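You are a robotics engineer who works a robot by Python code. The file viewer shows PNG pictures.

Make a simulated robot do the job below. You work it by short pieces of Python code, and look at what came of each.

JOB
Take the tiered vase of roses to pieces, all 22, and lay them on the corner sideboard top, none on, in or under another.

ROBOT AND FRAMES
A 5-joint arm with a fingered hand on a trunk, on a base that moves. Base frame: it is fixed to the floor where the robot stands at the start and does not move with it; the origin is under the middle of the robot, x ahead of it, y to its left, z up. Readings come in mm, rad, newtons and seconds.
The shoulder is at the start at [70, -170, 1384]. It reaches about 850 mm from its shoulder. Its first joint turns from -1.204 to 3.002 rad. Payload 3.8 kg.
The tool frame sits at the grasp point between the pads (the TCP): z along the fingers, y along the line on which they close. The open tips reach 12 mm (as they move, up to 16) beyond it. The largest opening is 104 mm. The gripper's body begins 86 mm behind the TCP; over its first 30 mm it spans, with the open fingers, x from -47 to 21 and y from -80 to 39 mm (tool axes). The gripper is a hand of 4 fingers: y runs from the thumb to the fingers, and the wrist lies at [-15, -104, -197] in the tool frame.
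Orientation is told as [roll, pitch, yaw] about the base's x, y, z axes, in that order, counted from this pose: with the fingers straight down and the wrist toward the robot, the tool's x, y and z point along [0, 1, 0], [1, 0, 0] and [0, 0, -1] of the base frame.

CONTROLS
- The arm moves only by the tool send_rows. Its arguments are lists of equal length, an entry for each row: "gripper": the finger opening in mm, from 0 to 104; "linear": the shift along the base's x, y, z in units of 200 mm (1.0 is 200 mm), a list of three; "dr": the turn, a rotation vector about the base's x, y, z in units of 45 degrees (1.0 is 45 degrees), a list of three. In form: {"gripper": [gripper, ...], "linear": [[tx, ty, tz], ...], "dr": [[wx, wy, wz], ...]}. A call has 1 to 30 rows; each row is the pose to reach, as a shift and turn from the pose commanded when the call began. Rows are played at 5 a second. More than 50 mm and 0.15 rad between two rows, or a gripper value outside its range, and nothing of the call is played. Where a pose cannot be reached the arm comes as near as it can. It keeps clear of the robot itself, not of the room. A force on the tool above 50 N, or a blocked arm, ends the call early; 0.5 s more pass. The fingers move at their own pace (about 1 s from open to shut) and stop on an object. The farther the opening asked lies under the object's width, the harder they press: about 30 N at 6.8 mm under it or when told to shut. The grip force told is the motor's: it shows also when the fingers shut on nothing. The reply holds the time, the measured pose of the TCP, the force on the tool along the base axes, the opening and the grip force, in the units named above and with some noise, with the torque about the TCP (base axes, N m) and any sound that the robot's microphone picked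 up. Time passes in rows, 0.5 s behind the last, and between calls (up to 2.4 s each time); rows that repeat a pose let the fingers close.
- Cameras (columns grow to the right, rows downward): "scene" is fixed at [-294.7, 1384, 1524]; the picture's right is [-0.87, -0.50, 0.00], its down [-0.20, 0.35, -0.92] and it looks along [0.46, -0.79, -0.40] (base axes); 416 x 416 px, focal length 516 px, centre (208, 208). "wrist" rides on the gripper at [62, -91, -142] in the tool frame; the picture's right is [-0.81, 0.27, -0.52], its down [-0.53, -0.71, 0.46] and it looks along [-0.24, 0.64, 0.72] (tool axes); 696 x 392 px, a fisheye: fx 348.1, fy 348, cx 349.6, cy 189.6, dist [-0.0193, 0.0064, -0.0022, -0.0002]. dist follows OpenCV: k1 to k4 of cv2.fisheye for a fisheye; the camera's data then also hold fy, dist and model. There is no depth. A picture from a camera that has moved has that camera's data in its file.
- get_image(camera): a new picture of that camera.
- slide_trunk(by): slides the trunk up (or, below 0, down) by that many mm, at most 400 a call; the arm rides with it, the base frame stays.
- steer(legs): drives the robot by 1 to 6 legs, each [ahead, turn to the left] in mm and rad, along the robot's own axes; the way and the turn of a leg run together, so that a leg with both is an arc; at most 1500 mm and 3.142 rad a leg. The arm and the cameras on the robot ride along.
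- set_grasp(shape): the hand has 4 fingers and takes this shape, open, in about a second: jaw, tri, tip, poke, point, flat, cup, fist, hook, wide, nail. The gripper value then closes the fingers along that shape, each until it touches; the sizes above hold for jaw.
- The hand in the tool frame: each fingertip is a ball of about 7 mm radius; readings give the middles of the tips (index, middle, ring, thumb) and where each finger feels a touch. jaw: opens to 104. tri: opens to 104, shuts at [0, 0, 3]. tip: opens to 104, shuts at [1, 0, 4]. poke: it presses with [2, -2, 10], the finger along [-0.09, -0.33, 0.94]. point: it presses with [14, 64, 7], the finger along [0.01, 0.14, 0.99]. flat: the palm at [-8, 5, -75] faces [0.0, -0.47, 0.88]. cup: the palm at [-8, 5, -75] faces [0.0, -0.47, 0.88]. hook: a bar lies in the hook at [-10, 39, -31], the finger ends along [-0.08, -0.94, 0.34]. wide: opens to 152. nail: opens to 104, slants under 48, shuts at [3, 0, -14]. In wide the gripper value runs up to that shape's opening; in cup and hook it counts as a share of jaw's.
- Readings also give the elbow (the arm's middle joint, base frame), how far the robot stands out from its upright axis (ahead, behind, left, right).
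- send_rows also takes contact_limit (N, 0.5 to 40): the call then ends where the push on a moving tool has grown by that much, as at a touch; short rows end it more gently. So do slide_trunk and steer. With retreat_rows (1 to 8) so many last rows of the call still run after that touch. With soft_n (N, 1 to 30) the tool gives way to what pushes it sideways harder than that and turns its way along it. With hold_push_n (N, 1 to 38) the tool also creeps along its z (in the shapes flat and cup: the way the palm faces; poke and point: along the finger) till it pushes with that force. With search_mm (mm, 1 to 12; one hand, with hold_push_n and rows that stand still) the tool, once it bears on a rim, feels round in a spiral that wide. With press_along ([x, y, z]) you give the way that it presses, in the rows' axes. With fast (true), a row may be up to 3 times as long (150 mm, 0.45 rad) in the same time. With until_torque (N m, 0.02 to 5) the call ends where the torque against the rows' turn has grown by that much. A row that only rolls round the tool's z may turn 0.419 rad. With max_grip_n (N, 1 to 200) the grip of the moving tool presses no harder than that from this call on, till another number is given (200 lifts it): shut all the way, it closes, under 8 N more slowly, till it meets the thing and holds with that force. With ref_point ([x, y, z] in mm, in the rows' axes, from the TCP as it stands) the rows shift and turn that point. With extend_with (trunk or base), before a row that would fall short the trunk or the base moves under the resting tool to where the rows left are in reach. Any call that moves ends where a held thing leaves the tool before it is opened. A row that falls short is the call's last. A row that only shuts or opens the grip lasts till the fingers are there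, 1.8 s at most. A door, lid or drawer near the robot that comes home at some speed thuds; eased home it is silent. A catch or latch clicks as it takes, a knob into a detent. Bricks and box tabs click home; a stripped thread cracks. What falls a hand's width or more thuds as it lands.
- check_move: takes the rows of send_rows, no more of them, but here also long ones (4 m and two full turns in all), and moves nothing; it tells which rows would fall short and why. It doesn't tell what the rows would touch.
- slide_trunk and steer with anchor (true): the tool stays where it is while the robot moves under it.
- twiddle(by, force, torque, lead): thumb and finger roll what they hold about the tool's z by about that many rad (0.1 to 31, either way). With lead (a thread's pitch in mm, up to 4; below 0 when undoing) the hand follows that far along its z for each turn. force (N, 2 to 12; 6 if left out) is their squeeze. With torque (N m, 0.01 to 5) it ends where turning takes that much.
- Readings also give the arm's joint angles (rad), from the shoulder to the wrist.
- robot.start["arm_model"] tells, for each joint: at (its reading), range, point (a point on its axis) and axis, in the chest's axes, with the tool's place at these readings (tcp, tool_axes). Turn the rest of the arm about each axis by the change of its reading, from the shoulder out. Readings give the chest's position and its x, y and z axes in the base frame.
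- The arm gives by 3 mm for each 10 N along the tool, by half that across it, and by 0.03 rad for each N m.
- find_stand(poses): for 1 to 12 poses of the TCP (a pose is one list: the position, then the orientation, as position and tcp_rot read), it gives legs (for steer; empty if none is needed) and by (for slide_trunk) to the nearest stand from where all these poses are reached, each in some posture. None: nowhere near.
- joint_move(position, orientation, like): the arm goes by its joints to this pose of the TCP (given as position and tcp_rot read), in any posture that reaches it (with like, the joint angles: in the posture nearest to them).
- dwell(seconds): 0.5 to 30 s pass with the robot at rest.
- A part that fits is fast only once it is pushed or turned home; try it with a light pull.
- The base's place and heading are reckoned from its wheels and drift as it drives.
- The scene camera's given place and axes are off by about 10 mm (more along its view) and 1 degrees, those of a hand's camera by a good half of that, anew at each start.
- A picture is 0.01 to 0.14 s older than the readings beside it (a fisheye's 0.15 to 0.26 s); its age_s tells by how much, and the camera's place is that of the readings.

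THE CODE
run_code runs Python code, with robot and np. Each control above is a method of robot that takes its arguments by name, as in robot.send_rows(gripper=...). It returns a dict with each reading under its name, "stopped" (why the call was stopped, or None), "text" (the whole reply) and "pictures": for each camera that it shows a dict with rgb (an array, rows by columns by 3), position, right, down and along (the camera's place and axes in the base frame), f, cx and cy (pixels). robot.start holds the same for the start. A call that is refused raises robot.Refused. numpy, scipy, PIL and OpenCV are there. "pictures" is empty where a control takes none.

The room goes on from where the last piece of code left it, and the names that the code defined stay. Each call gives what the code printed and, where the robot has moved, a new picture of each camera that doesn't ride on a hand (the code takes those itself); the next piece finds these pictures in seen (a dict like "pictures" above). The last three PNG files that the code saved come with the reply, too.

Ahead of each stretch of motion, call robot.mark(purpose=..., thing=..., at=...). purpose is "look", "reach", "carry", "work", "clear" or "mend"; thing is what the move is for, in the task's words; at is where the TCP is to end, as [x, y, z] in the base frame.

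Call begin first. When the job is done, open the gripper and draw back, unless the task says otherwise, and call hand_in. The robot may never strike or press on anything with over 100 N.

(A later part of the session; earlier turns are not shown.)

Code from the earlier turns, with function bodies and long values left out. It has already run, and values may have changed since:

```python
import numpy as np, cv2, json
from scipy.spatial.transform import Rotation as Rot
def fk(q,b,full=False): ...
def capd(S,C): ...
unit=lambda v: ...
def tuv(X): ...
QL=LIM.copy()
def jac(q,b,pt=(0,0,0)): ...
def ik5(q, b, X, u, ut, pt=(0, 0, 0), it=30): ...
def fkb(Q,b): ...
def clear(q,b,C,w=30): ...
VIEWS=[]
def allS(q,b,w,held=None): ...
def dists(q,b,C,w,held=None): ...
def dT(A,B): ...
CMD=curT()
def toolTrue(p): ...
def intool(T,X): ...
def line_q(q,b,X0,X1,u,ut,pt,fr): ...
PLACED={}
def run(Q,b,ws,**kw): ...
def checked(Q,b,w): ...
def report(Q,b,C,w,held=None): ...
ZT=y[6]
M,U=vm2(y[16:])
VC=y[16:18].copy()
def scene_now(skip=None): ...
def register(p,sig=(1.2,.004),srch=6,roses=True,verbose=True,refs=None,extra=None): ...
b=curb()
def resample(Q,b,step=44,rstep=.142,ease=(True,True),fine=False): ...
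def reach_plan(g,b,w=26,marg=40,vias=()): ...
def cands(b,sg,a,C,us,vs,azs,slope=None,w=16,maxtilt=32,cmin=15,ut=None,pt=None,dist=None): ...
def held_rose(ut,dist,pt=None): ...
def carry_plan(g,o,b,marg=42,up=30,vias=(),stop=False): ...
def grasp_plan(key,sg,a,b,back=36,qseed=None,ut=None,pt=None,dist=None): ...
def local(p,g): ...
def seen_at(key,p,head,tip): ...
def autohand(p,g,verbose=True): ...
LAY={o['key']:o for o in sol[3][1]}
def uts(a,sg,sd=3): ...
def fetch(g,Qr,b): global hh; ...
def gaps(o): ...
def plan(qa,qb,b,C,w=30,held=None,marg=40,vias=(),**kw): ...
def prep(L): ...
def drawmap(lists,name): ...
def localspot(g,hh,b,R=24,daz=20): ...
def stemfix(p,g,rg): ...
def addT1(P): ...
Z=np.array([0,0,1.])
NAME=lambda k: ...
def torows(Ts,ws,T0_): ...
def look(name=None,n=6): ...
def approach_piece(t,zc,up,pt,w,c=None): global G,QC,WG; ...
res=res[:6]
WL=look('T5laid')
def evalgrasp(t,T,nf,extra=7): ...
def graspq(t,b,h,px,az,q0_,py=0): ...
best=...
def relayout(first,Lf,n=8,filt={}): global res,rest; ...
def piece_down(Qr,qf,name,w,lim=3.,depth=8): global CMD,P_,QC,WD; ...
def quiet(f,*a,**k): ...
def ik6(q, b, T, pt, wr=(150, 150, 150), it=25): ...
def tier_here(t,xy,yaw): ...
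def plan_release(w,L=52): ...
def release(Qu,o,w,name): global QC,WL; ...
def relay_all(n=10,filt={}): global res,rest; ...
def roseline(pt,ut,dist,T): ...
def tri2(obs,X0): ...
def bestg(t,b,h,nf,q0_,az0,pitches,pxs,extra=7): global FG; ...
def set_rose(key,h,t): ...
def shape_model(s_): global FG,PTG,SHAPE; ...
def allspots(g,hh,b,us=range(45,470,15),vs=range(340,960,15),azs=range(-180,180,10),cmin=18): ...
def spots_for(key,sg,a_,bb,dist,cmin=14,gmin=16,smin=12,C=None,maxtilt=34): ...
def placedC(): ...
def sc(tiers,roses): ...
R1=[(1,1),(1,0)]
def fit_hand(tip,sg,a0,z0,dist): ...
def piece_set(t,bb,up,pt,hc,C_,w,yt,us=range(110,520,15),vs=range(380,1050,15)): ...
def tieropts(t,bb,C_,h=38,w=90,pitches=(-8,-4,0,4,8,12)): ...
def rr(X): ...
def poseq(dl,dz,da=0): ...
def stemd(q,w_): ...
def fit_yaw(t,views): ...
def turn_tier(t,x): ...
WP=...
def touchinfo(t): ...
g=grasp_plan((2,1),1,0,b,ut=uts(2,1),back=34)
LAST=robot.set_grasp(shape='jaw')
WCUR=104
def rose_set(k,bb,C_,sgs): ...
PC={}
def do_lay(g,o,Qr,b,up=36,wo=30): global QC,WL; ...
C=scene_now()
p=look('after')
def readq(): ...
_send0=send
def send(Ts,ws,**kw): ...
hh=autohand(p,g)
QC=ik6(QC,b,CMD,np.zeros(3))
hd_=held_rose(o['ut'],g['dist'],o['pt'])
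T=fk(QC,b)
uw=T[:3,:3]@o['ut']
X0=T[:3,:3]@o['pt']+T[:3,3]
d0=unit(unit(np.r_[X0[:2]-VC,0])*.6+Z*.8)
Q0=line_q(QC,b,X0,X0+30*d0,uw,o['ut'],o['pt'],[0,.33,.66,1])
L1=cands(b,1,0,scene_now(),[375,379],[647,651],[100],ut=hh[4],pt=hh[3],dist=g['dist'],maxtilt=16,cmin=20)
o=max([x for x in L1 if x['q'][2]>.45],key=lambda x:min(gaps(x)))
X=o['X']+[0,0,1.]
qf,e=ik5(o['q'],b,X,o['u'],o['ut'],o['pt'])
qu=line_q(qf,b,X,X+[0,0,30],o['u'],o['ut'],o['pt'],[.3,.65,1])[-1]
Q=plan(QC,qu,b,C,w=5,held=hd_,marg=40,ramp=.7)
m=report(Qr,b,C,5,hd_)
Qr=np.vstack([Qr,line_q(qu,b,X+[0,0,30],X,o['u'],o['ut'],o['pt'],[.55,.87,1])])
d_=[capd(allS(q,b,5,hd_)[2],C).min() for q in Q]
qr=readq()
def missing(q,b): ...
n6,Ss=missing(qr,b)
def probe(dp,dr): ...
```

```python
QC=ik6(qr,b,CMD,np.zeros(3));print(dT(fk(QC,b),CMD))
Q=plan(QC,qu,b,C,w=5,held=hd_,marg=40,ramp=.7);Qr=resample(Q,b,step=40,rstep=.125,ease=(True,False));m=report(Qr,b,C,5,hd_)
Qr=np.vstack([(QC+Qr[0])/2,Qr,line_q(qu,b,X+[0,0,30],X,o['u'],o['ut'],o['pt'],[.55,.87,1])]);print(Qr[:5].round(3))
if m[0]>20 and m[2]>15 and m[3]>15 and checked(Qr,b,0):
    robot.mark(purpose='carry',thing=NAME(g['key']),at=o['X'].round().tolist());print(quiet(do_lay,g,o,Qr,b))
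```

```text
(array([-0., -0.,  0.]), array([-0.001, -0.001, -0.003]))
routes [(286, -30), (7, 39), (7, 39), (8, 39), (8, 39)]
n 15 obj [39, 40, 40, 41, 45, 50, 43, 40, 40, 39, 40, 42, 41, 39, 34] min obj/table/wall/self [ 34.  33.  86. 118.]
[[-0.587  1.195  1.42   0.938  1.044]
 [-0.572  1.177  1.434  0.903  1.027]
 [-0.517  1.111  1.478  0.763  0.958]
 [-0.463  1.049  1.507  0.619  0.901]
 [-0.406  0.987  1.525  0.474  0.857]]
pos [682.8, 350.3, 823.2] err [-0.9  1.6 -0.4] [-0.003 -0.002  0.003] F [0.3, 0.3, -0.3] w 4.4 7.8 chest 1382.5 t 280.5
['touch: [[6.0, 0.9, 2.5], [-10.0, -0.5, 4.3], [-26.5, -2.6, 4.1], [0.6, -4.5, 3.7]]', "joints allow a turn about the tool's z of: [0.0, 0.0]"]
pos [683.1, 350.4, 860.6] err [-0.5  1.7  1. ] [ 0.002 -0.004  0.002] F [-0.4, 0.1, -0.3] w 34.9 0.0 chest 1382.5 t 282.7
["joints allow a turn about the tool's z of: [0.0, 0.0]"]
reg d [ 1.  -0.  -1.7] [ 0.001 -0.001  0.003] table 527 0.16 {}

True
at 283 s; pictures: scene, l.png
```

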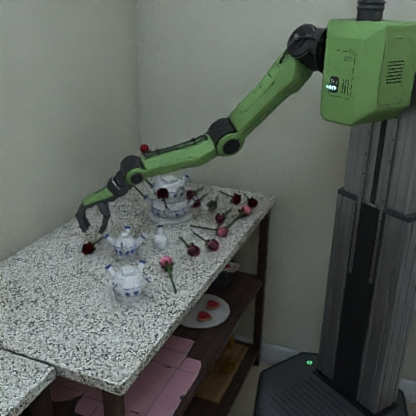

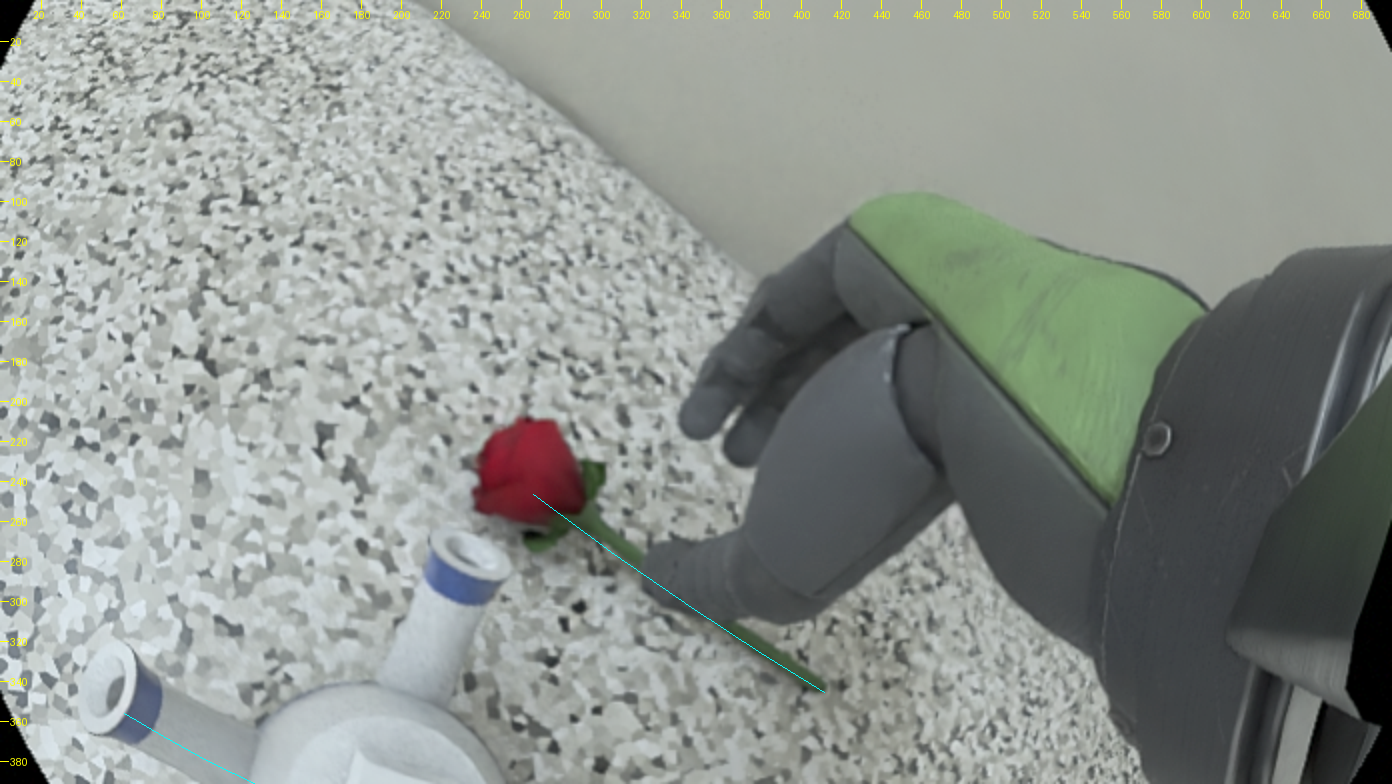

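```python
seen_at((2,1),WL,(265,236),(412,345))
for key in[(2,0),(2,3)]:
    print(key,*[(x[:4],x[4].round(2).tolist()) for x in best(key,b,As=(-5,0,5,10,15),C=scene_now(key)) if x[0]>15],sep='\n   ')
shape_model('tri');print(*[(x[:5],x[5].round(2).tolist()) for x in tieropts(2,b,sc([0,1],R1),h=44,w=104)[:8]],sep='\n');shape_model('jaw')
```

```text
(2, 1) len 133 head [[376. 692.]] [[372. 687.]] tip [[394. 561.]] [[394. 561.]]
(2, 0)
   ((18, -1, 0, 3), [-0.72, 1.32, 1.76, -0.27, -0.34])
   ((27, -1, 0, 4), [-0.8, 1.44, 1.54, 0.26, -0.22])
   ((27, 1, -5, 0), [-0.68, 1.3, 1.42, 0.14, 2.84])
   ((28, -1, -5, 2), [-0.76, 1.37, 1.49, 0.35, -0.33])
   ((25, -1, 5, 5), [-0.83, 1.49, 1.67, -0.04, -0.11])
   ((26, -1, 5, 7), [-0.84, 1.51, 1.6, 0.13, -0.1])
   ((28, 1, 10, 5), [-0.5, 1.12, 1.84, -0.98, 2.47])
   ((28, 1, 15, 3), [-0.39, 1.02, 1.86, -1.16, 2.29])
(2, 3)
   ((27, 1, 5, 2), [0.11, 0.84, 1.29, -1.88, 2.94])
   ((26, -1, 5, 2), [-0.18, 0.94, 0.33, 1.46, 0.15])
   ((28, 1, 10, 1), [0.21, 0.82, 1.18, -1.92, 2.85])
   ((21, -1, -5, 7), [-0.08, 0.89, 1.47, -1.42, -0.07])
   ((26, -1, 10, 2), [-0.25, 0.98, 0.44, 1.38, 0.24])
   ((28, 1, 15, 1), [0.3, 0.81, 1.07, -1.95, 2.77])
   ((25, -1, 15, 2), [-0.33, 1.02, 0.54, 1.29, 0.32])
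((25, 0, -6, 34, np.float64(3.9)), [-1.11, 1.63, 1.79, -0.67, 2.16])
((25, 4, -6, 32, np.float64(2.5)), [-0.93, 1.4, 1.82, -0.75, 1.87])
((-65, 8, 15, 29, np.float64(1.3)), [-0.19, 0.76, 1.68, -1.82, 2.33])
((-65, 4, 24, 32, np.float64(1.4)), [-0.31, 0.8, 1.77, -1.7, 2.53])
((25, 4, -25, 32, np.float64(1.5)), [-0.53, 1.0, 1.85, -1.2, 1.12])
((115, 0, -20, 32, np.float64(5.4)), [-0.95, 1.43, 1.36, 0.52, 0.51])
((115, -4, -18, 29, np.float64(6.0)), [-1.0, 1.5, 1.4, 0.45, 0.57])
((115, 4, -22, 32, np.float64(4.9)), [-0.9, 1.36, 1.32, 0.59, 0.46])
at 283 s; pictures: none, as the robot has not moved
```

```python
shape_model('tri');opts=[]
for az0,qs in((25,[-.53,1.,1.85,-1.2,1.12]),(-65,[-.19,.76,1.68,-1.82,2.33])):
    for pi_ in(0,4,8,12):
        for daz in(-8,-4,0,4,8):
            q,e=graspq(2,b,42,0,(az0+daz,pi_),np.array(qs))
            if e>.3 or q[1]>1.15:continue
            T=fk(q,b);r=evalgrasp(2,T,2,extra=5);T2_=T.copy();T2_[2,3]+=16;dv=np.degrees(Rot.from_matrix(fk(ik6(q,b,T2_,np.array([0,0,3.])),b)[:3,:3]@T[:3,:3].T).magnitude())
            T2_[2,3]+=44;qp=ik6(q,b,T2_,np.array([0,0,3.]))
            print(az0+daz,pi_,'tilt',np.degrees(np.arcsin(T[2,0])).round(),q.round(2),'pre',qp[1].round(2),'y',r['y'],'h',np.array(r['h']),'dc',r['dc'].min(),r['do'],'dev',dv.round(1),dists(q,b,sc([0,1],R1),104)[1].round())
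shape_model('jaw')
```

```text
17 0 tilt -31.0 [-0.35  0.87  1.78 -1.42  0.94] pre 0.98 y [54.6 52.5 53.6] h [36. 44. 42.] dc 8.6 8.6 dev 1.5 [ 29.  94. 115. 194.]
21 0 tilt -31.0 [-0.39  0.89  1.79 -1.37  0.93] pre 1.02 y [54.6 52.5 53.6] h [36. 44. 42.] dc 4.8 5.4 dev 1.5 [ 29.  94. 108. 198.]
25 0 tilt -31.0 [-0.43  0.92  1.81 -1.31  0.92] pre 1.07 y [54.6 52.5 53.6] h [36. 44. 42.] dc 1.4 1.8 dev 1.5 [ 29.  94. 100. 201.]
29 0 tilt -31.0 [-0.47  0.95  1.83 -1.25  0.91] pre 1.13 y [54.6 52.5 53.6] h [36. 44. 42.] dc -1.3 -1.1 dev 1.5 [ 30.  94.  92. 205.]
33 0 tilt -31.0 [-0.52  0.98  1.84 -1.18  0.92] pre 1.24 y [54.6 52.5 53.6] h [36. 44. 42.] dc -5.2 -4.6 dev 1.4 [ 32.  94.  85. 210.]
17 4 tilt -25.0 [-0.44  0.93  1.82 -1.32  1.12] pre 1.08 y [53.2 52.  54.7] h [40. 46. 38.] dc 10.3 9.9 dev 1.5 [ 31.  96.  97. 203.]
21 4 tilt -25.0 [-0.49  0.96  1.83 -1.26  1.12] pre 1.15 y [53.2 52.  54.7] h [40. 46. 38.] dc 11.5 12.1 dev 1.5 [ 30.  96.  90. 207.]
25 4 tilt -25.0 [-0.53  1.    1.84 -1.19  1.12] pre 1.27 y [53.2 52.  54.7] h [40. 46. 38.] dc 8.2 9.2 dev 1.4 [ 30.  96.  83. 212.]
29 4 tilt -24.0 [-0.59  1.05  1.85 -1.11  1.15] pre 1.26 y [53.2 52.  54.7] h [40. 46. 38.] dc 5.0 5.8 dev 1.3 [ 30.  96.  76. 217.]
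33 4 tilt -23.0 [-0.66  1.11  1.85 -1.01  1.21] pre 1.14 y [53.1 52.  54.7] h [40. 46. 38.] dc 3.1 3.5 dev 0.9 [ 31.  96.  71. 224.]
17 8 tilt -15.0 [-0.62  1.07  1.85 -1.12  1.45] pre 0.94 y [51.9 51.7 56.2] h [46. 48. 34.] dc 11.3 14.5 dev 1.3 [ 28.  92.  74. 220.]
-73 0 tilt 30.0 [-0.3   0.78  1.76 -1.71  2.7 ] pre 0.86 y [52.1 54.8 53.6] h [44. 36. 42.] dc -2.8 -2.2 dev 1.4 [ 31.  94. 129. 180.]
-69 0 tilt 30.0 [-0.35  0.8   1.78 -1.65  2.69] pre 0.89 y [52.1 54.8 53.6] h [44. 36. 42.] dc 1.1 1.5 dev 1.5 [ 30.  94. 119. 184.]
-65 0 tilt 30.0 [-0.39  0.83  1.8  -1.59  2.68] pre 0.93 y [52.1 54.8 53.6] h [44. 36. 42.] dc 3.8 4.2 dev 1.5 [ 29.  94. 109. 188.]
-61 0 tilt 30.0 [-0.44  0.85  1.82 -1.53  2.67] pre 0.97 y [52.1 54.8 53.6] h [44. 36. 42.] dc 6.9 7.5 dev 1.6 [ 28.  94. 100. 192.]
-57 0 tilt 30.0 [-0.48  0.88  1.84 -1.47  2.66] pre 1.01 y [52.1 54.8 53.6] h [44. 36. 42.] dc 9.5 8.7 dev 1.6 [ 28.  94.  91. 197.]
-73 4 tilt 23.0 [-0.22  0.75  1.7  -1.8   2.55] pre 0.83 y [51.6 53.4 54.7] h [48. 40. 38.] dc 4.0 4.4 dev 1.3 [ 31.  96. 148. 176.]
-69 4 tilt 24.0 [-0.26  0.77  1.73 -1.75  2.54] pre 0.85 y [51.6 53.4 54.7] h [48. 40. 38.] dc 7.0 7.7 dev 1.4 [ 30.  96. 138. 179.]
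-65 4 tilt 24.0 [-0.31  0.79  1.76 -1.7   2.52] pre 0.88 y [51.6 53.4 54.7] h [48. 40. 38.] dc 10.4 11.3 dev 1.4 [ 30.  96. 128. 183.]
-61 4 tilt 24.0 [-0.35  0.82  1.78 -1.64  2.51] pre 0.91 y [51.6 53.4 54.7] h [48. 40. 38.] dc 13.8 13.6 dev 1.5 [ 30.  96. 117. 186.]
-57 4 tilt 24.0 [-0.4   0.84  1.81 -1.58  2.5 ] pre 0.95 y [51.6 53.4 54.7] h [48. 40. 38.] dc 10.8 10.4 dev 1.5 [ 31.  96. 107. 190.]
-73 8 tilt 15.0 [-0.11  0.72  1.61 -1.9   2.38] pre 0.8 y [51.2 52.3 56.2] h [48. 44. 34.] dc 9.8 10.8 dev 1.2 [ 28.  92. 175. 171.]
-69 8 tilt 14.0 [-0.15  0.74  1.64 -1.87  2.35] pre 0.81 y [51.2 52.3 56.2] h [48. 44. 34.] dc 13.3 14.6 dev 1.2 [ 27.  92. 165. 174.]
-65 8 tilt 14.0 [-0.18  0.75  1.67 -1.82  2.32] pre 0.83 y [51.2 52.3 56.2] h [48. 44. 34.] dc 16.8 18.5 dev 1.3 [ 27.  92. 156. 176.]
-61 8 tilt 15.0 [-0.23  0.77  1.71 -1.78  2.3 ] pre 0.85 y [51.2 52.3 56.2] h [48. 44. 34.] dc 15.1 18.1 dev 1.3 [ 27.  92. 145. 179.]
-57 8 tilt 15.0 [-0.27  0.79  1.74 -1.73  2.29] pre 0.88 y [51.2 52.3 56.2] h [48. 44. 34.] dc 11.7 14.3 dev 1.4 [ 28.  92. 135. 183.]
at 283 s; pictures: none, as the robot has not moved
```

```python
shape_model('tri');G2={};LL=[]
for nm,(az,pi_,qs) in {'A':(18,4,[-.44,.93,1.82,-1.32,1.12]),'B':(-64,7,[-.19,.76,1.68,-1.82,2.33]),'C':(17,7,[-.56,1.03,1.85,-1.15,1.35])}.items():
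    q,e=graspq(2,b,44,0,(az,pi_),np.array(qs));T=fk(q,b);G2[nm]=dict(q=q,up=T[:3,:3].T@Z,yt=T[:3,:3].T@np.r_[unit(M[2,0][:2]-VC),0])
    P=piece_set(2,b,G2[nm]['up'],np.array([0,0,3.]),44,sc([0,1],R1),104,G2[nm]['yt'],us=range(110,480,10),vs=range(380,1050,10));G2[nm]['P']=P;LL.append((nm,P['L']));print(nm,q.round(2),G2[nm]['up'].round(2))
shape_model('jaw')
drawmap(LL,'c.png')
PC[(2,0)]=prep(spots_for((2,0),1,15,b,57.,cmin=20,gmin=20,C=sc([0,1,2],[(2,3)]+R1),maxtilt=18));addT1(PC[(2,0)])
PC[(2,3)]=prep(spots_for((2,3),-1,0,b,41.,cmin=20,gmin=20,C=sc([0,1,2],R1),maxtilt=18));addT1(PC[(2,3)])
allr=[]
for nm in G2:
    PC['T2']=G2[nm]['P'];relay_all(6);allr+=[((nm,round(t_,1)),list(PLACED.values())+Ls) for t_,Ls in res[:2]];G2[nm]['res']=res
drawmap(allr,'m.png')
```

```text
2 24
A [-0.45  0.94  1.82 -1.32  1.11] [-0.43  0.07 -0.9 ]
2 5
B [-0.24  0.77  1.72 -1.78  2.38] [ 0.3   0.12 -0.94]
2 27
C [-0.55  1.01  1.85 -1.21  1.31] [-0.33  0.12 -0.94]
(2, 0) 15 154 153 81
(2, 3) 0 160 158 67
at 283 s; pictures: c.png, m.png
```

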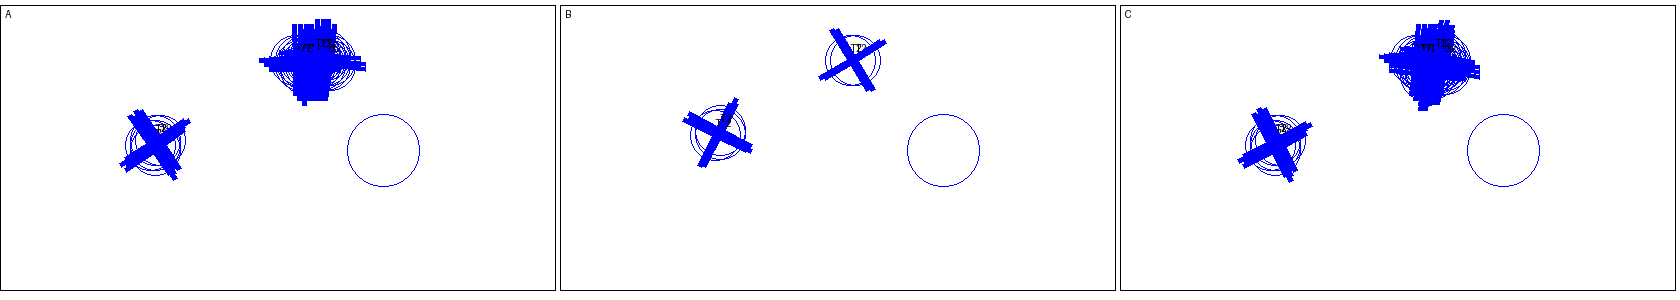

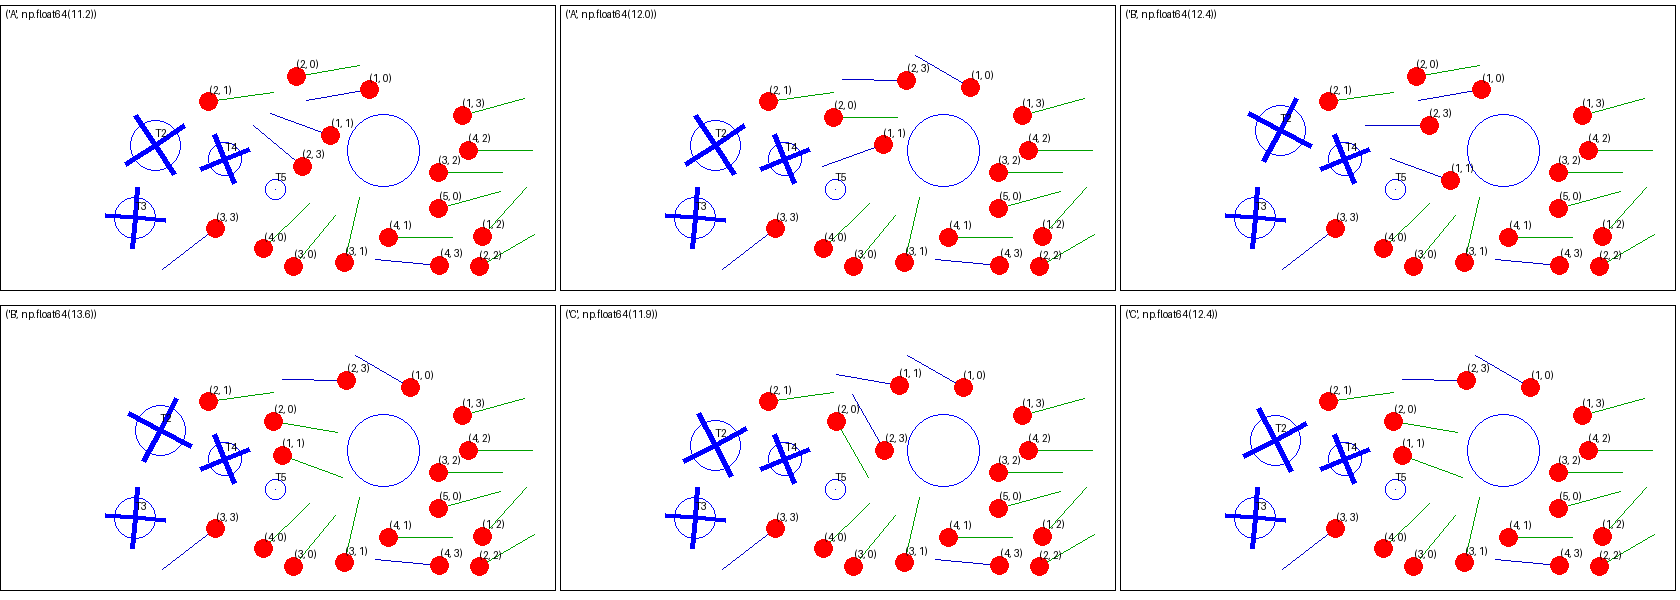

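```python
PC['T2']=G2['A']['P']
for o in G2['A']['res'][1][1]:LAY[o['key']]=o
for a_,ua in((10,10),(10,13),(15,15)):
    g=grasp_plan((2,0),1,a_,b,ut=uts(ua,1),back=32,qseed=np.array([-.5,1.1,1.84,-1,2.4]));print(line_q(g['q'],b,g['X'],g['X']+42*g['u'],g['u'],g['ut'],g['pt0'],[1]).round(2))
g=grasp_plan((2,0),1,10,b,ut=uts(13,1),back=32,qseed=np.array([-.5,1.1,1.84,-1,2.4]))
Qr,m=reach_plan(g,b);print(np.c_[tuv(fkb(Qr,b)[1]),fkb(Qr,b)[1][:,2]-ZT].round().astype(int).tolist(),checked(Qr,b,26),Qr[:,1].max())
```

```text
(2, 0) grasp (28, 1, 10, 5) e 2.19 0.00 [-0.602  1.221  1.825 -0.829  2.563] clear [ 26. 150.  86. 234.] pre [-0.857  1.506  1.317  0.409  2.83 ] 7 0.5 z [ 0.18  0.58 -0.79]
[[-0.43  1.13  1.88 -1.04  2.4 ]]
(2, 0) grasp (28, 1, 10, 5) e 0.00 0.00 [-0.529  1.15   1.845 -0.957  2.444] clear [ 29. 154.  89. 228.] pre [-0.734  1.419  1.954 -1.046  2.783] 8 -0.5 z [ 0.24  0.53 -0.82]
[[-0.35  1.06  1.88 -1.15  2.28]]
(2, 0) grasp (28, 1, 15, 3) e 0.00 0.00 [-0.475  1.096  1.854 -1.044  2.357] clear [ 28. 154.  93. 223.] pre [-0.746  1.396  1.962 -1.072  2.753] 20 0 z [ 0.27  0.48 -0.83]
[[-0.31  1.03  1.88 -1.21  2.22]]
(2, 0) grasp (28, 1, 10, 5) e 0.00 0.00 [-0.529  1.15   1.845 -0.957  2.444] clear [ 29. 154.  89. 228.] pre [-0.734  1.419  1.954 -1.046  2.783] 8 -0.5 z [ 0.24  0.53 -0.82]
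n 16 obj [48, 52, 41, 40, 45, 39, 40, 40, 40, 41, 39, 33, 21, 15, 11, 10] min obj/table/wall/self [ 10.  61.  84. 123.]
[[389, 636, 73], [406, 609, 102], [421, 581, 132], [433, 551, 161], [441, 517, 189], [445, 482, 209], [442, 454, 218], [433, 431, 219], [418, 412, 215], [397, 397, 209], [374, 391, 204], [354, 397, 202], [337, 413, 203], [329, 426, 204], [326, 432, 205], [325, 433, 206]] True 1.4187647747248875
at 283 s; pictures: scene
```

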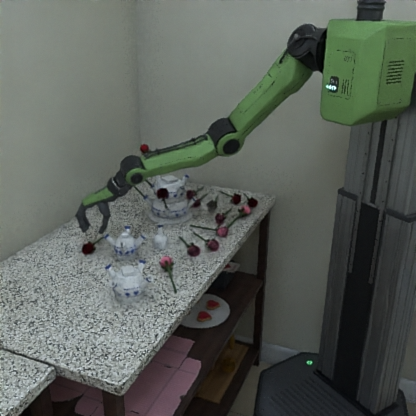

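```python
print(sorted({round(v['r']['joint angles'][1],2) for v in VIEWS if v.get('r') and 'joint angles' in v['r']})[-8:])
def pre6(g,b,back=32):
    T=fk(g['q'],b);n=unit(T[:3,2]-g['u']*(T[:3,2]@g['u']));bst=None;Call=scene_now()
    for da in(0,.25,-.25,.5):
        dr=unit(n+da*g['u']);T2_=T.copy();T2_[:3,3]-=back*dr;qp=ik6(g['q'],b,T2_,g['pt0'])
        c=min(clear(qp,b,Call,26),clear((qp+g['q'])/2,b,Call,26)+14,25)-4*abs(da)-20*max(qp[1]-1.15,0)
        if bst is None or c>bst[0]:bst=(c,qp,dr,da,np.degrees(Rot.from_matrix(fk(qp,b)[:3,:3]@T[:3,:3].T).magnitude()))
    g['qp'],g['dr']=bst[1],bst[2];print('pre',bst[1].round(2),round(bst[0]),bst[3],'turn',bst[4].round(1))
def do_approach(g,b,w=22):
    global QC,WG
    E,pt,ut_=local(WP,g);Xg=g['X']+stemfix(WP,g,g['rg']);qg,e=ik5(g['q'],b,Xg,g['u'],ut_,pt)
    if e>.3 or np.abs(qg-g['q']).max()>.2:
        T=fk(g['q'],b);T[:3,3]+=Xg-(T[:3,:3]@pt+T[:3,3]);qg=ik6(g['q'],b,T,pt);print('least squares grasp pose')
    Qa=QC+np.outer([.25,.6,.85,.97,1],qg-QC);report(Qa,b,scene_now(g['key']),24)
    run(Qa,b,np.linspace(WCUR,w,5));QC=Qa[-1]
    WG=look('at'+str(g['key']));WG['d']=WP['d'].copy();g['rg2']=register(WG,sig=(1.2,.004));g['X2']=g['X']+stemfix(WG,g,g['rg2'])
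    err=intool(toolTrue(WG),g['X2'])[0]-g['pt0'];print('true-cmd',dT(toolTrue(WG),CMD),'grasp point off (tool)',err.round(1),'touch',LAST.get('touch'));return err
g=grasp_plan((2,0),1,15,b,ut=uts(15,1),back=32,qseed=np.array([-.5,1.1,1.84,-1,2.4]));pre6(g,b)
Qr,m=reach_plan(g,b);print(np.c_[tuv(fkb(Qr,b)[1]),fkb(Qr,b)[1][:,2]-ZT].round().astype(int).tolist(),checked(Qr,b,26),Qr[:,1].max())
Qa=g['qp']+np.outer(np.linspace(0,1,6),g['q']-g['qp']);print([intool(fk(q,b),g['X'])[0].round().tolist() for q in Qa],[round(dists(q,b,scene_now(),24)[1][0]) for q in Qa])
```

```text
[0.6, 0.61, 0.62, 0.71, 0.94, 1.01, 1.15, 1.21]
(2, 0) grasp (28, 1, 15, 3) e 0.00 0.00 [-0.475  1.096  1.854 -1.044  2.357] clear [ 28. 154.  93. 223.] pre [-0.746  1.396  1.962 -1.072  2.753] 20 0 z [ 0.27  0.48 -0.83]
pre [-0.76  1.39  1.95 -1.05  2.75] 19 0.25 turn 0.6
routes [(286, -16), (12, 36), (11, 35), (11, 34), (11, 34)]
n 15 obj [32, 39, 40, 43, 42, 40, 39, 40, 42, 40, 40, 35, 27, 25, 25] min obj/table/wall/self [ 25.  54.  83. 118.]
[[374, 646, 65], [361, 639, 82], [343, 630, 101], [322, 619, 124], [298, 605, 149], [273, 587, 175], [255, 564, 196], [248, 535, 208], [249, 503, 213], [253, 470, 211], [264, 437, 205], [291, 417, 197], [308, 417, 192], [315, 419, 190], [316, 419, 190]] True 1.3900215131475206
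[[13.0, -0.0, 29.0], [11.0, -4.0, 26.0], [8.0, -6.0, 21.0], [5.0, -6.0, 16.0], [2.0, -5.0, 9.0], [-3.0, -1.0, 1.0]] [24, 20, 15, 10, 6, 7]
at 283 s; pictures: scene
```

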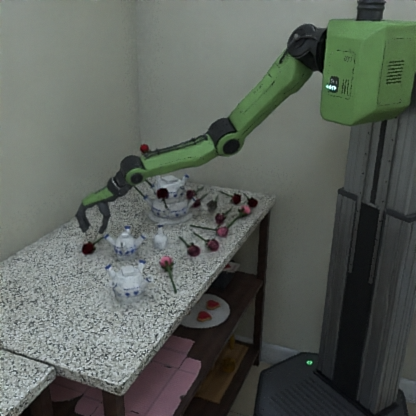

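```python
def iknear(q0_,b,T,pt,wr=150,wq=60):
    q=np.array(q0_,float);X=T[:3,:3]@pt+T[:3,3]
    for i in range(20):
        Tq,Y,Jp,Jr=jac(q,b,pt);e=np.r_[10*(X-Y),wr*Rot.from_matrix(T[:3,:3]@Tq[:3,:3].T).as_rotvec(),wq*(q0_-q)];J=np.vstack([10*Jp,wr*Jr,wq*np.eye(5)])
        q=np.clip(q+np.linalg.lstsq(J,e,rcond=None)[0],QL[:,0],QL[:,1])
    return q
def pre6(g,b,back=32,wq=60):
    T=fk(g['q'],b);n=unit(T[:3,2]-g['u']*(T[:3,2]@g['u']));bst=None;Call=scene_now()
    for da in(0,.25,-.25,.5):
        dr=unit(n+da*g['u']);T2_=T.copy();T2_[:3,3]-=back*dr;qp=iknear(g['q'],b,T2_,g['pt0'],wq=wq)
        c=min(clear(qp,b,Call,26),clear((qp+g['q'])/2,b,Call,26)+14,25)-4*abs(da)-20*max(qp[1]-1.15,0)
        if bst is None or c>bst[0]:bst=(c,qp,dr,da,np.degrees(Rot.from_matrix(fk(qp,b)[:3,:3]@T[:3,:3].T).magnitude()))
    g['qp'],g['dr']=bst[1],bst[2];print('pre',bst[1].round(2),round(bst[0]),bst[3],'turn',bst[4].round(1))
for wq in(60,120,200):pre6(g,b,wq=wq)
pre6(g,b,wq=120)
Qr,m=reach_plan(g,b);print(np.c_[tuv(fkb(Qr,b)[1]),fkb(Qr,b)[1][:,2]-ZT].round().astype(int).tolist(),checked(Qr,b,26),Qr[:,1].max())
Qa=g['qp']+np.outer(np.linspace(0,1,6),g['q']-g['qp']);print([intool(fk(q,b),g['X'])[0].round().tolist() for q in Qa],[round(dists(q,b,scene_now(),24)[1][0]) for q in Qa])
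```

```text
pre [-0.6   1.22  1.96 -1.18  2.5 ] 22 0.25 turn 4.9
pre [-0.57  1.19  1.96 -1.21  2.43] 22 0.25 turn 6.6
pre [-0.56  1.19  1.96 -1.21  2.39] 22 0.25 turn 7.5
pre [-0.57  1.19  1.96 -1.21  2.43] 22 0.25 turn 6.6
n 16 obj [48, 51, 41, 41, 44, 40, 40, 40, 40, 40, 38, 32, 26, 25, 24, 24] min obj/table/wall/self [ 24.  62.  87. 123.]
[[389, 637, 74], [405, 612, 106], [418, 584, 137], [428, 554, 168], [435, 522, 196], [437, 486, 221], [425, 447, 237], [397, 415, 238], [371, 400, 229], [352, 396, 220], [339, 399, 211], [329, 405, 203], [322, 412, 196], [318, 417, 192], [316, 419, 190], [316, 419, 190]] True 1.1987860902978211
[[15.0, -2.0, 28.0], [12.0, -2.0, 22.0], [8.0, -2.0, 17.0], [4.0, -2.0, 12.0], [1.0, -2.0, 7.0], [-3.0, -1.0, 1.0]] [24, 19, 14, 10, 8, 7]
at 283 s; pictures: scene
```

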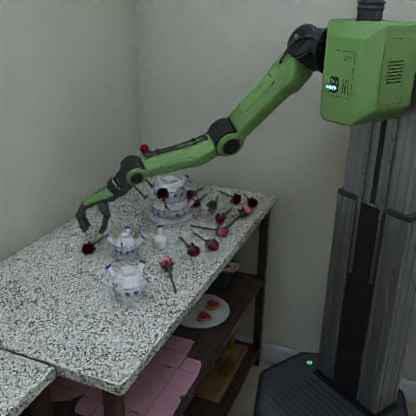

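```python
ok=quiet(fetch,g,Qr,b);print(ok,LAST['fingertips'])
```

```text
pos [650.9, 115.0, 991.2] err [-1.  3. -0.] [-0.    -0.002  0.006] F [0.9, -0.1, -0.1] w 27.0 0.0 chest 1382.6 t 286.1
["joints allow a turn about the tool's z of: [0.0, 0.0]"]
reg d [ 0.6  0.7 -0.1] [-0.012 -0.005  0.005] table 363 0.11 {'20': (8, -0.7, 0.6), '10': (7, -0.6, -0.4)}
true-cmd (array([1. , 1.9, 0.3]), array([-0.017, -0.004,  0.008]))
n 5 obj [35, 29, 27, 26, 26] min obj/table/wall/self [ 26. 153.  88. 224.]
pos [662.3, 136.5, 975.0] err [-0.6  1.2 -1.3] [-0.004 -0.     0.005] F [-0.6, -0.7, -0.1] w 20.1 0.1 chest 1382.5 t 287.6
["joints allow a turn about the tool's z of: [0.0, 0.0]"]
reg d [0.4 0.2 0.4] [ 0.001  0.    -0.004] table 504 0.11 {'20': (4, 0.4, -0.2)}
true-cmd (array([-0.1,  2.2, -0.3]), array([-0.004, -0.002, -0.   ])) grasp point off (tool) [ 0.4  1.  -0.5] touch None
pos [662.0, 136.7, 975.9] err [-1.5  1.8 -0.6] [-0.002 -0.001 -0.005] F [-0.8, -0.3, 0.5] w 1.9 7.9 chest 1382.5 t 289.3
['touch: [[6.1, 2.8, 2.6], [-10.6, 1.3, 4.7], -, [0.1, -2.3, 3.0]]', "joints allow a turn about the tool's z of: [0.0, 0.0]"]
pos [671.3, 164.2, 1007.8] err [-1.2  3.  -0.2] [-0.009 -0.002  0.003] F [0.4, 1.1, -0.8] w 1.9 8.0 chest 1382.5 t 291.4
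['touch: [[6.5, 3.5, 2.7], [-9.9, 1.9, 5.2], -, [0.3, -2.9, 3.3]]', "joints allow a turn about the tool's z of: [0.0, 0.0]"]
in hand: score 7.07 a 16 side 4 [-2.5 -1.3 -0.2]

True [[5.2, 8.1, 4.5], [-11.5, 6.7, 3.6], [-26.7, 2.3, -0.1], [0.2, -8.6, 3.1]]
at 291 s; pictures: scene, a.png, c.png, b.png
```

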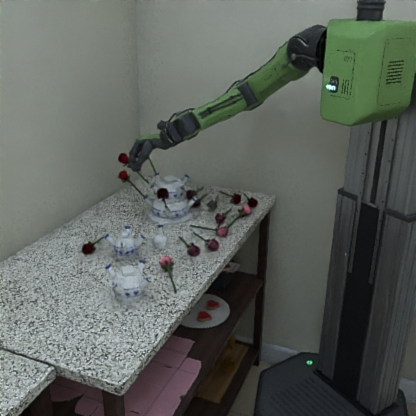

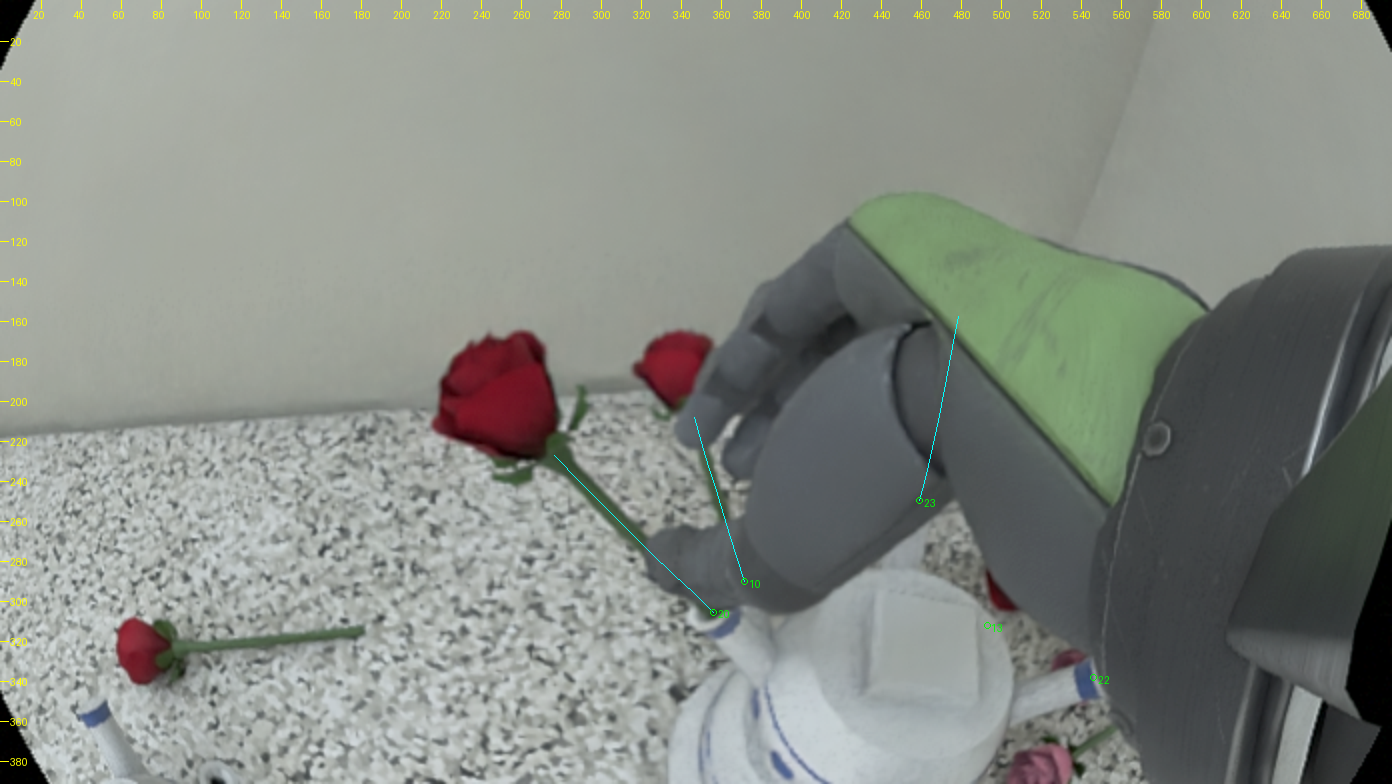

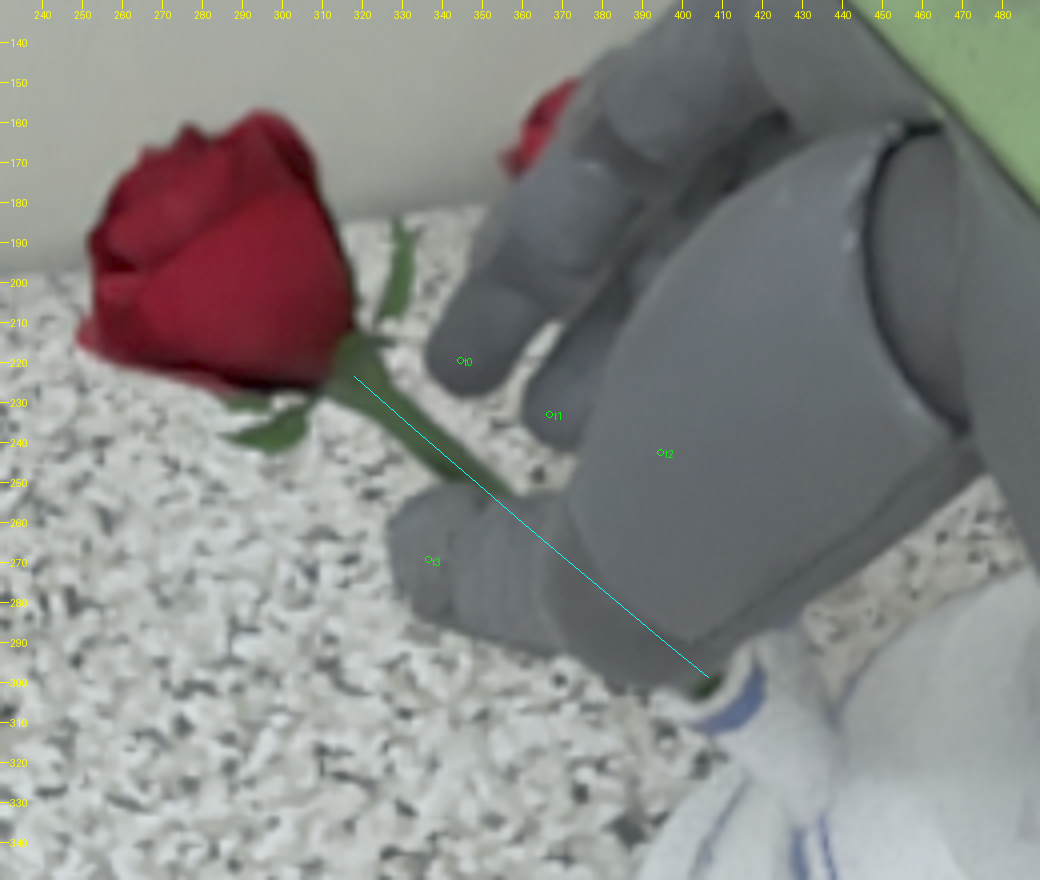

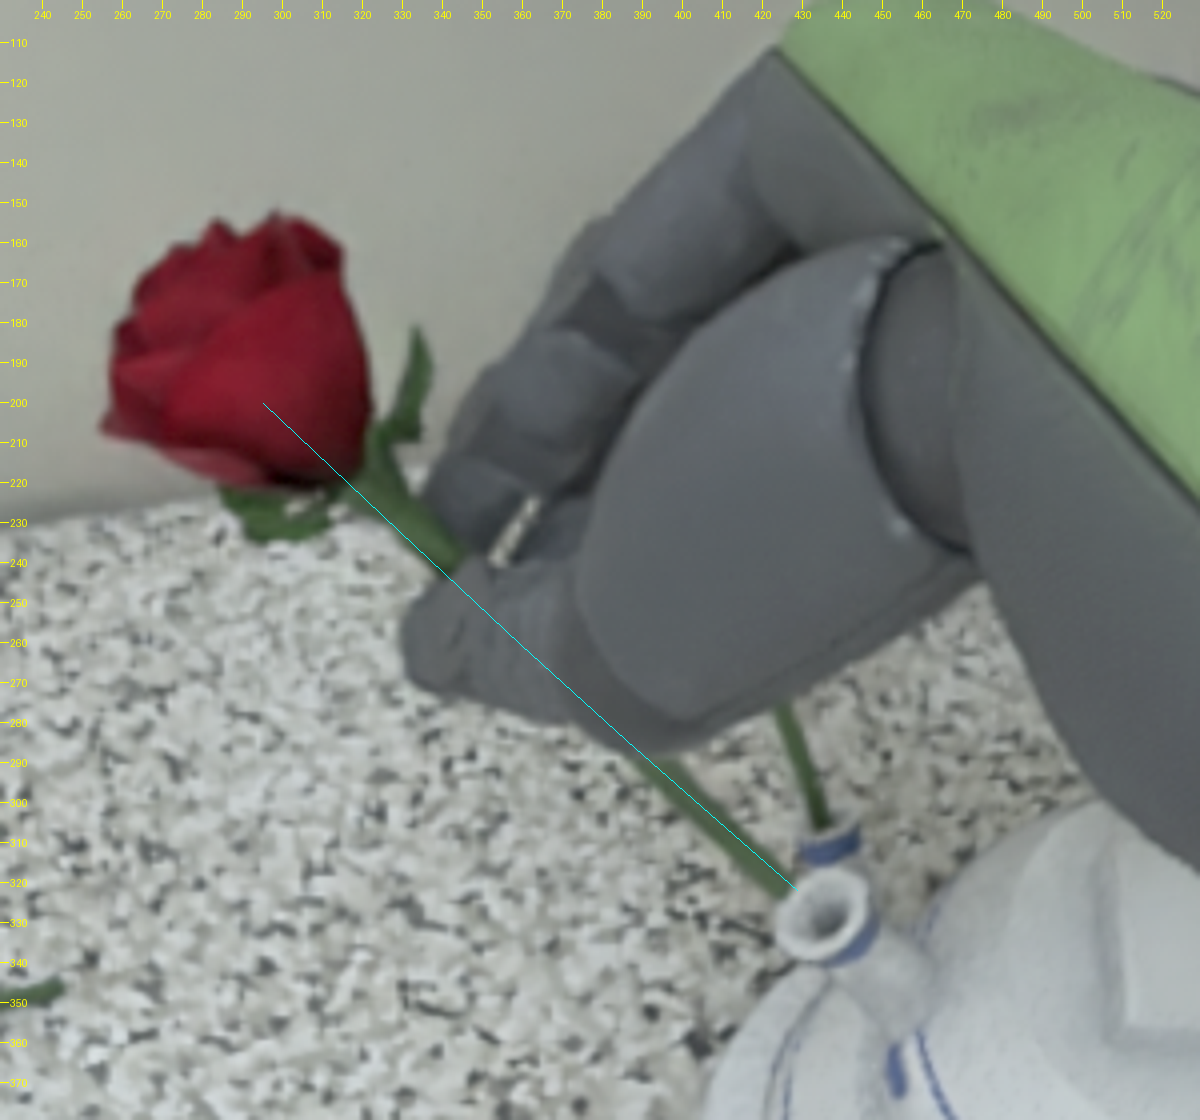

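```python
hh=(hh[0],hh[1],hh[2],np.array([-2.5,-.3,1.8]),hh[4])
Lr=[x for x in allspots(g,hh,b,us=range(200,480,10),vs=range(340,900,10),cmin=20) if abs(x['tilt'])<16]
relayout(g['key'],Lr,10)
```

```text
368
[(np.float64(11.5), [410.0, 470.0, 90.0], 31, [0.47, 0.58, 0.63, -0.78, 0.66]), (np.float64(11.7), [410.0, 470.0, 90.0], 31, [0.47, 0.58, 0.63, -0.78, 0.66]), (np.float64(12.0), [330.0, 530.0, 80.0], 28, [0.44, 0.47, 0.85, -1.16, 0.81]), (np.float64(12.0), [330.0, 530.0, 80.0], 28, [0.44, 0.47, 0.85, -1.16, 0.81]), (np.float64(12.0), [330.0, 530.0, 80.0], 28, [0.44, 0.47, 0.85, -1.16, 0.81]), (np.float64(13.7), [450.0, 490.0, 110.0], 26, [0.5, 0.58, 0.43, -0.27, 0.42])]
at 291 s; pictures: m.png
```

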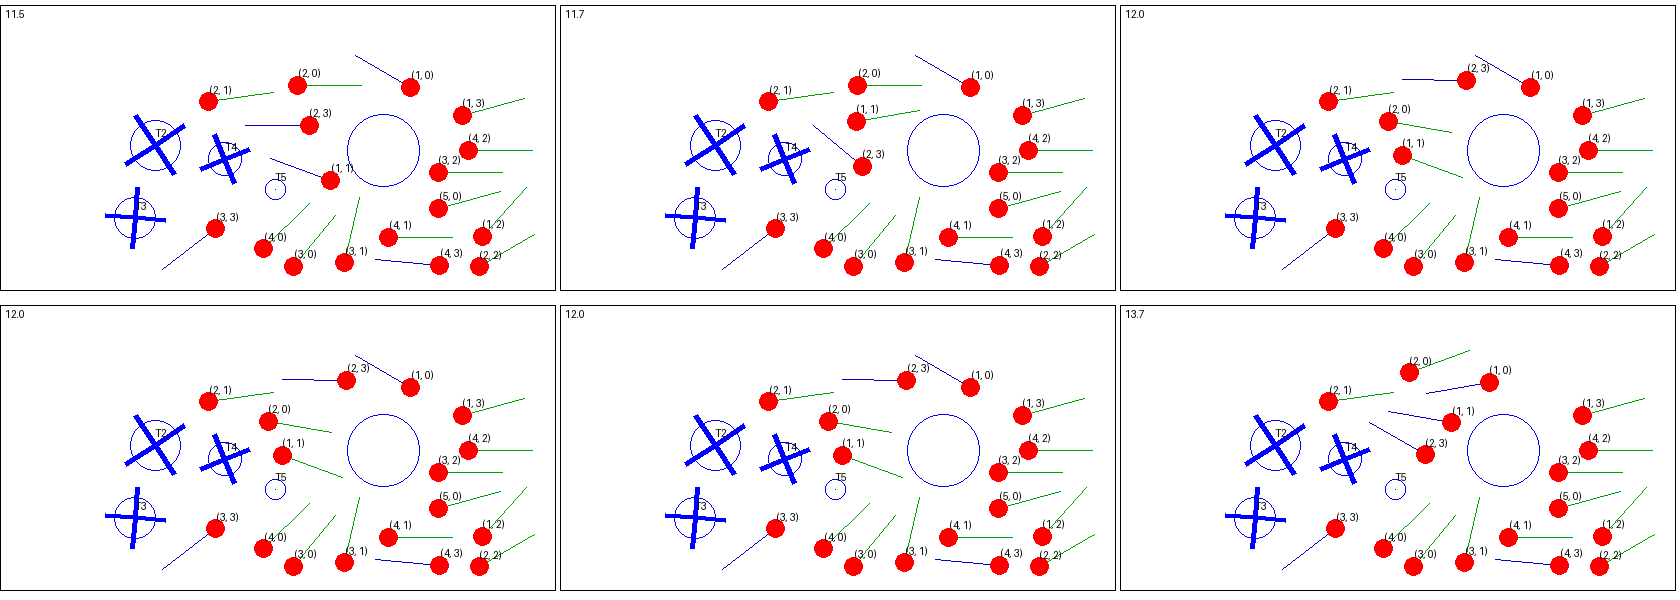

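```python
for o in res[0][1]:LAY[o['key']]=o
o=LAY[g['key']];print(o['g'],o['tilt'],o['drop'],gaps(o))
def put2(g,o,b,minobj=12):
    Qr,m=carry_plan(g,o,b);print(np.c_[tuv(fkb(Qr,b)[1]),fkb(Qr,b)[1][:,2]-ZT].round().astype(int).tolist(),'q2max',Qr[:,1].max().round(2))
    if m[0]>minobj and m[2]>15 and m[3]>15 and m[1]>10 and dists(Qr[-1],b,scene_now(),34)[1][:2].min()>3 and checked(Qr,b,0):
        robot.mark(purpose='carry',thing=NAME(g['key']),at=o['X'].round().tolist());return quiet(do_lay,g,o,Qr,b)
    print('not run');return False
print(put2(g,o,b))
```

```text
[410. 470.  90.] -2.2817496008899285 3.8875228690660606 [27, 78]
n 9 obj [11, 25, 41, 43, 42, 42, 42, 44, 29] min obj/table/wall/self [ 11.  33. 111. 152.]
[[350, 472, 201], [361, 483, 188], [371, 491, 173], [379, 498, 156], [387, 504, 138], [395, 505, 118], [402, 501, 97], [407, 493, 75], [410, 473, 50], [410, 473, 34], [410, 473, 24], [410, 473, 20]] q2max 1.01
not run
False
at 291 s; pictures: none, as the robot has not moved
```

```python
print(dists(QC,b,scene_now(),5,held_rose(o['ut'],g['dist'],o['pt']))[1].round())
print(put2(g,o,b,minobj=8))
```

```text
[  5. 136. 113. 216.]
n 9 obj [11, 25, 41, 43, 42, 42, 42, 44, 29] min obj/table/wall/self [ 11.  33. 111. 152.]
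[[350, 472, 201], [361, 483, 188], [371, 491, 173], [379, 498, 156], [387, 504, 138], [395, 505, 118], [402, 501, 97], [407, 493, 75], [410, 473, 50], [410, 473, 34], [410, 473, 24], [410, 473, 20]] q2max 1.01
pos [737.9, 180.3, 820.6] err [ 0.   2.6 -1.3] [-0.003 -0.002  0.006] F [0.6, 0.2, -0.5] w 1.5 8.4 chest 1382.5 t 294.3
['touch: [[4.3, 3.2, 3.2], [-9.6, 3.0, 4.6], -, [-1.2, -3.8, 3.4]]', "joints allow a turn about the tool's z of: [0.0, 0.0]"]
pos [736.8, 179.1, 856.4] err [-1.   1.4 -1.5] [-0.008 -0.     0.008] F [0.2, 0.6, 0.4] w 33.0 0.1 chest 1382.5 t 296.6
["joints allow a turn about the tool's z of: [0.0, 0.0]"]
reg d [ 0.1 -0.3 -0.8] [0.001 0.003 0.003] table 201 0.19 {}

True
at 297 s; pictures: scene, l.png
```

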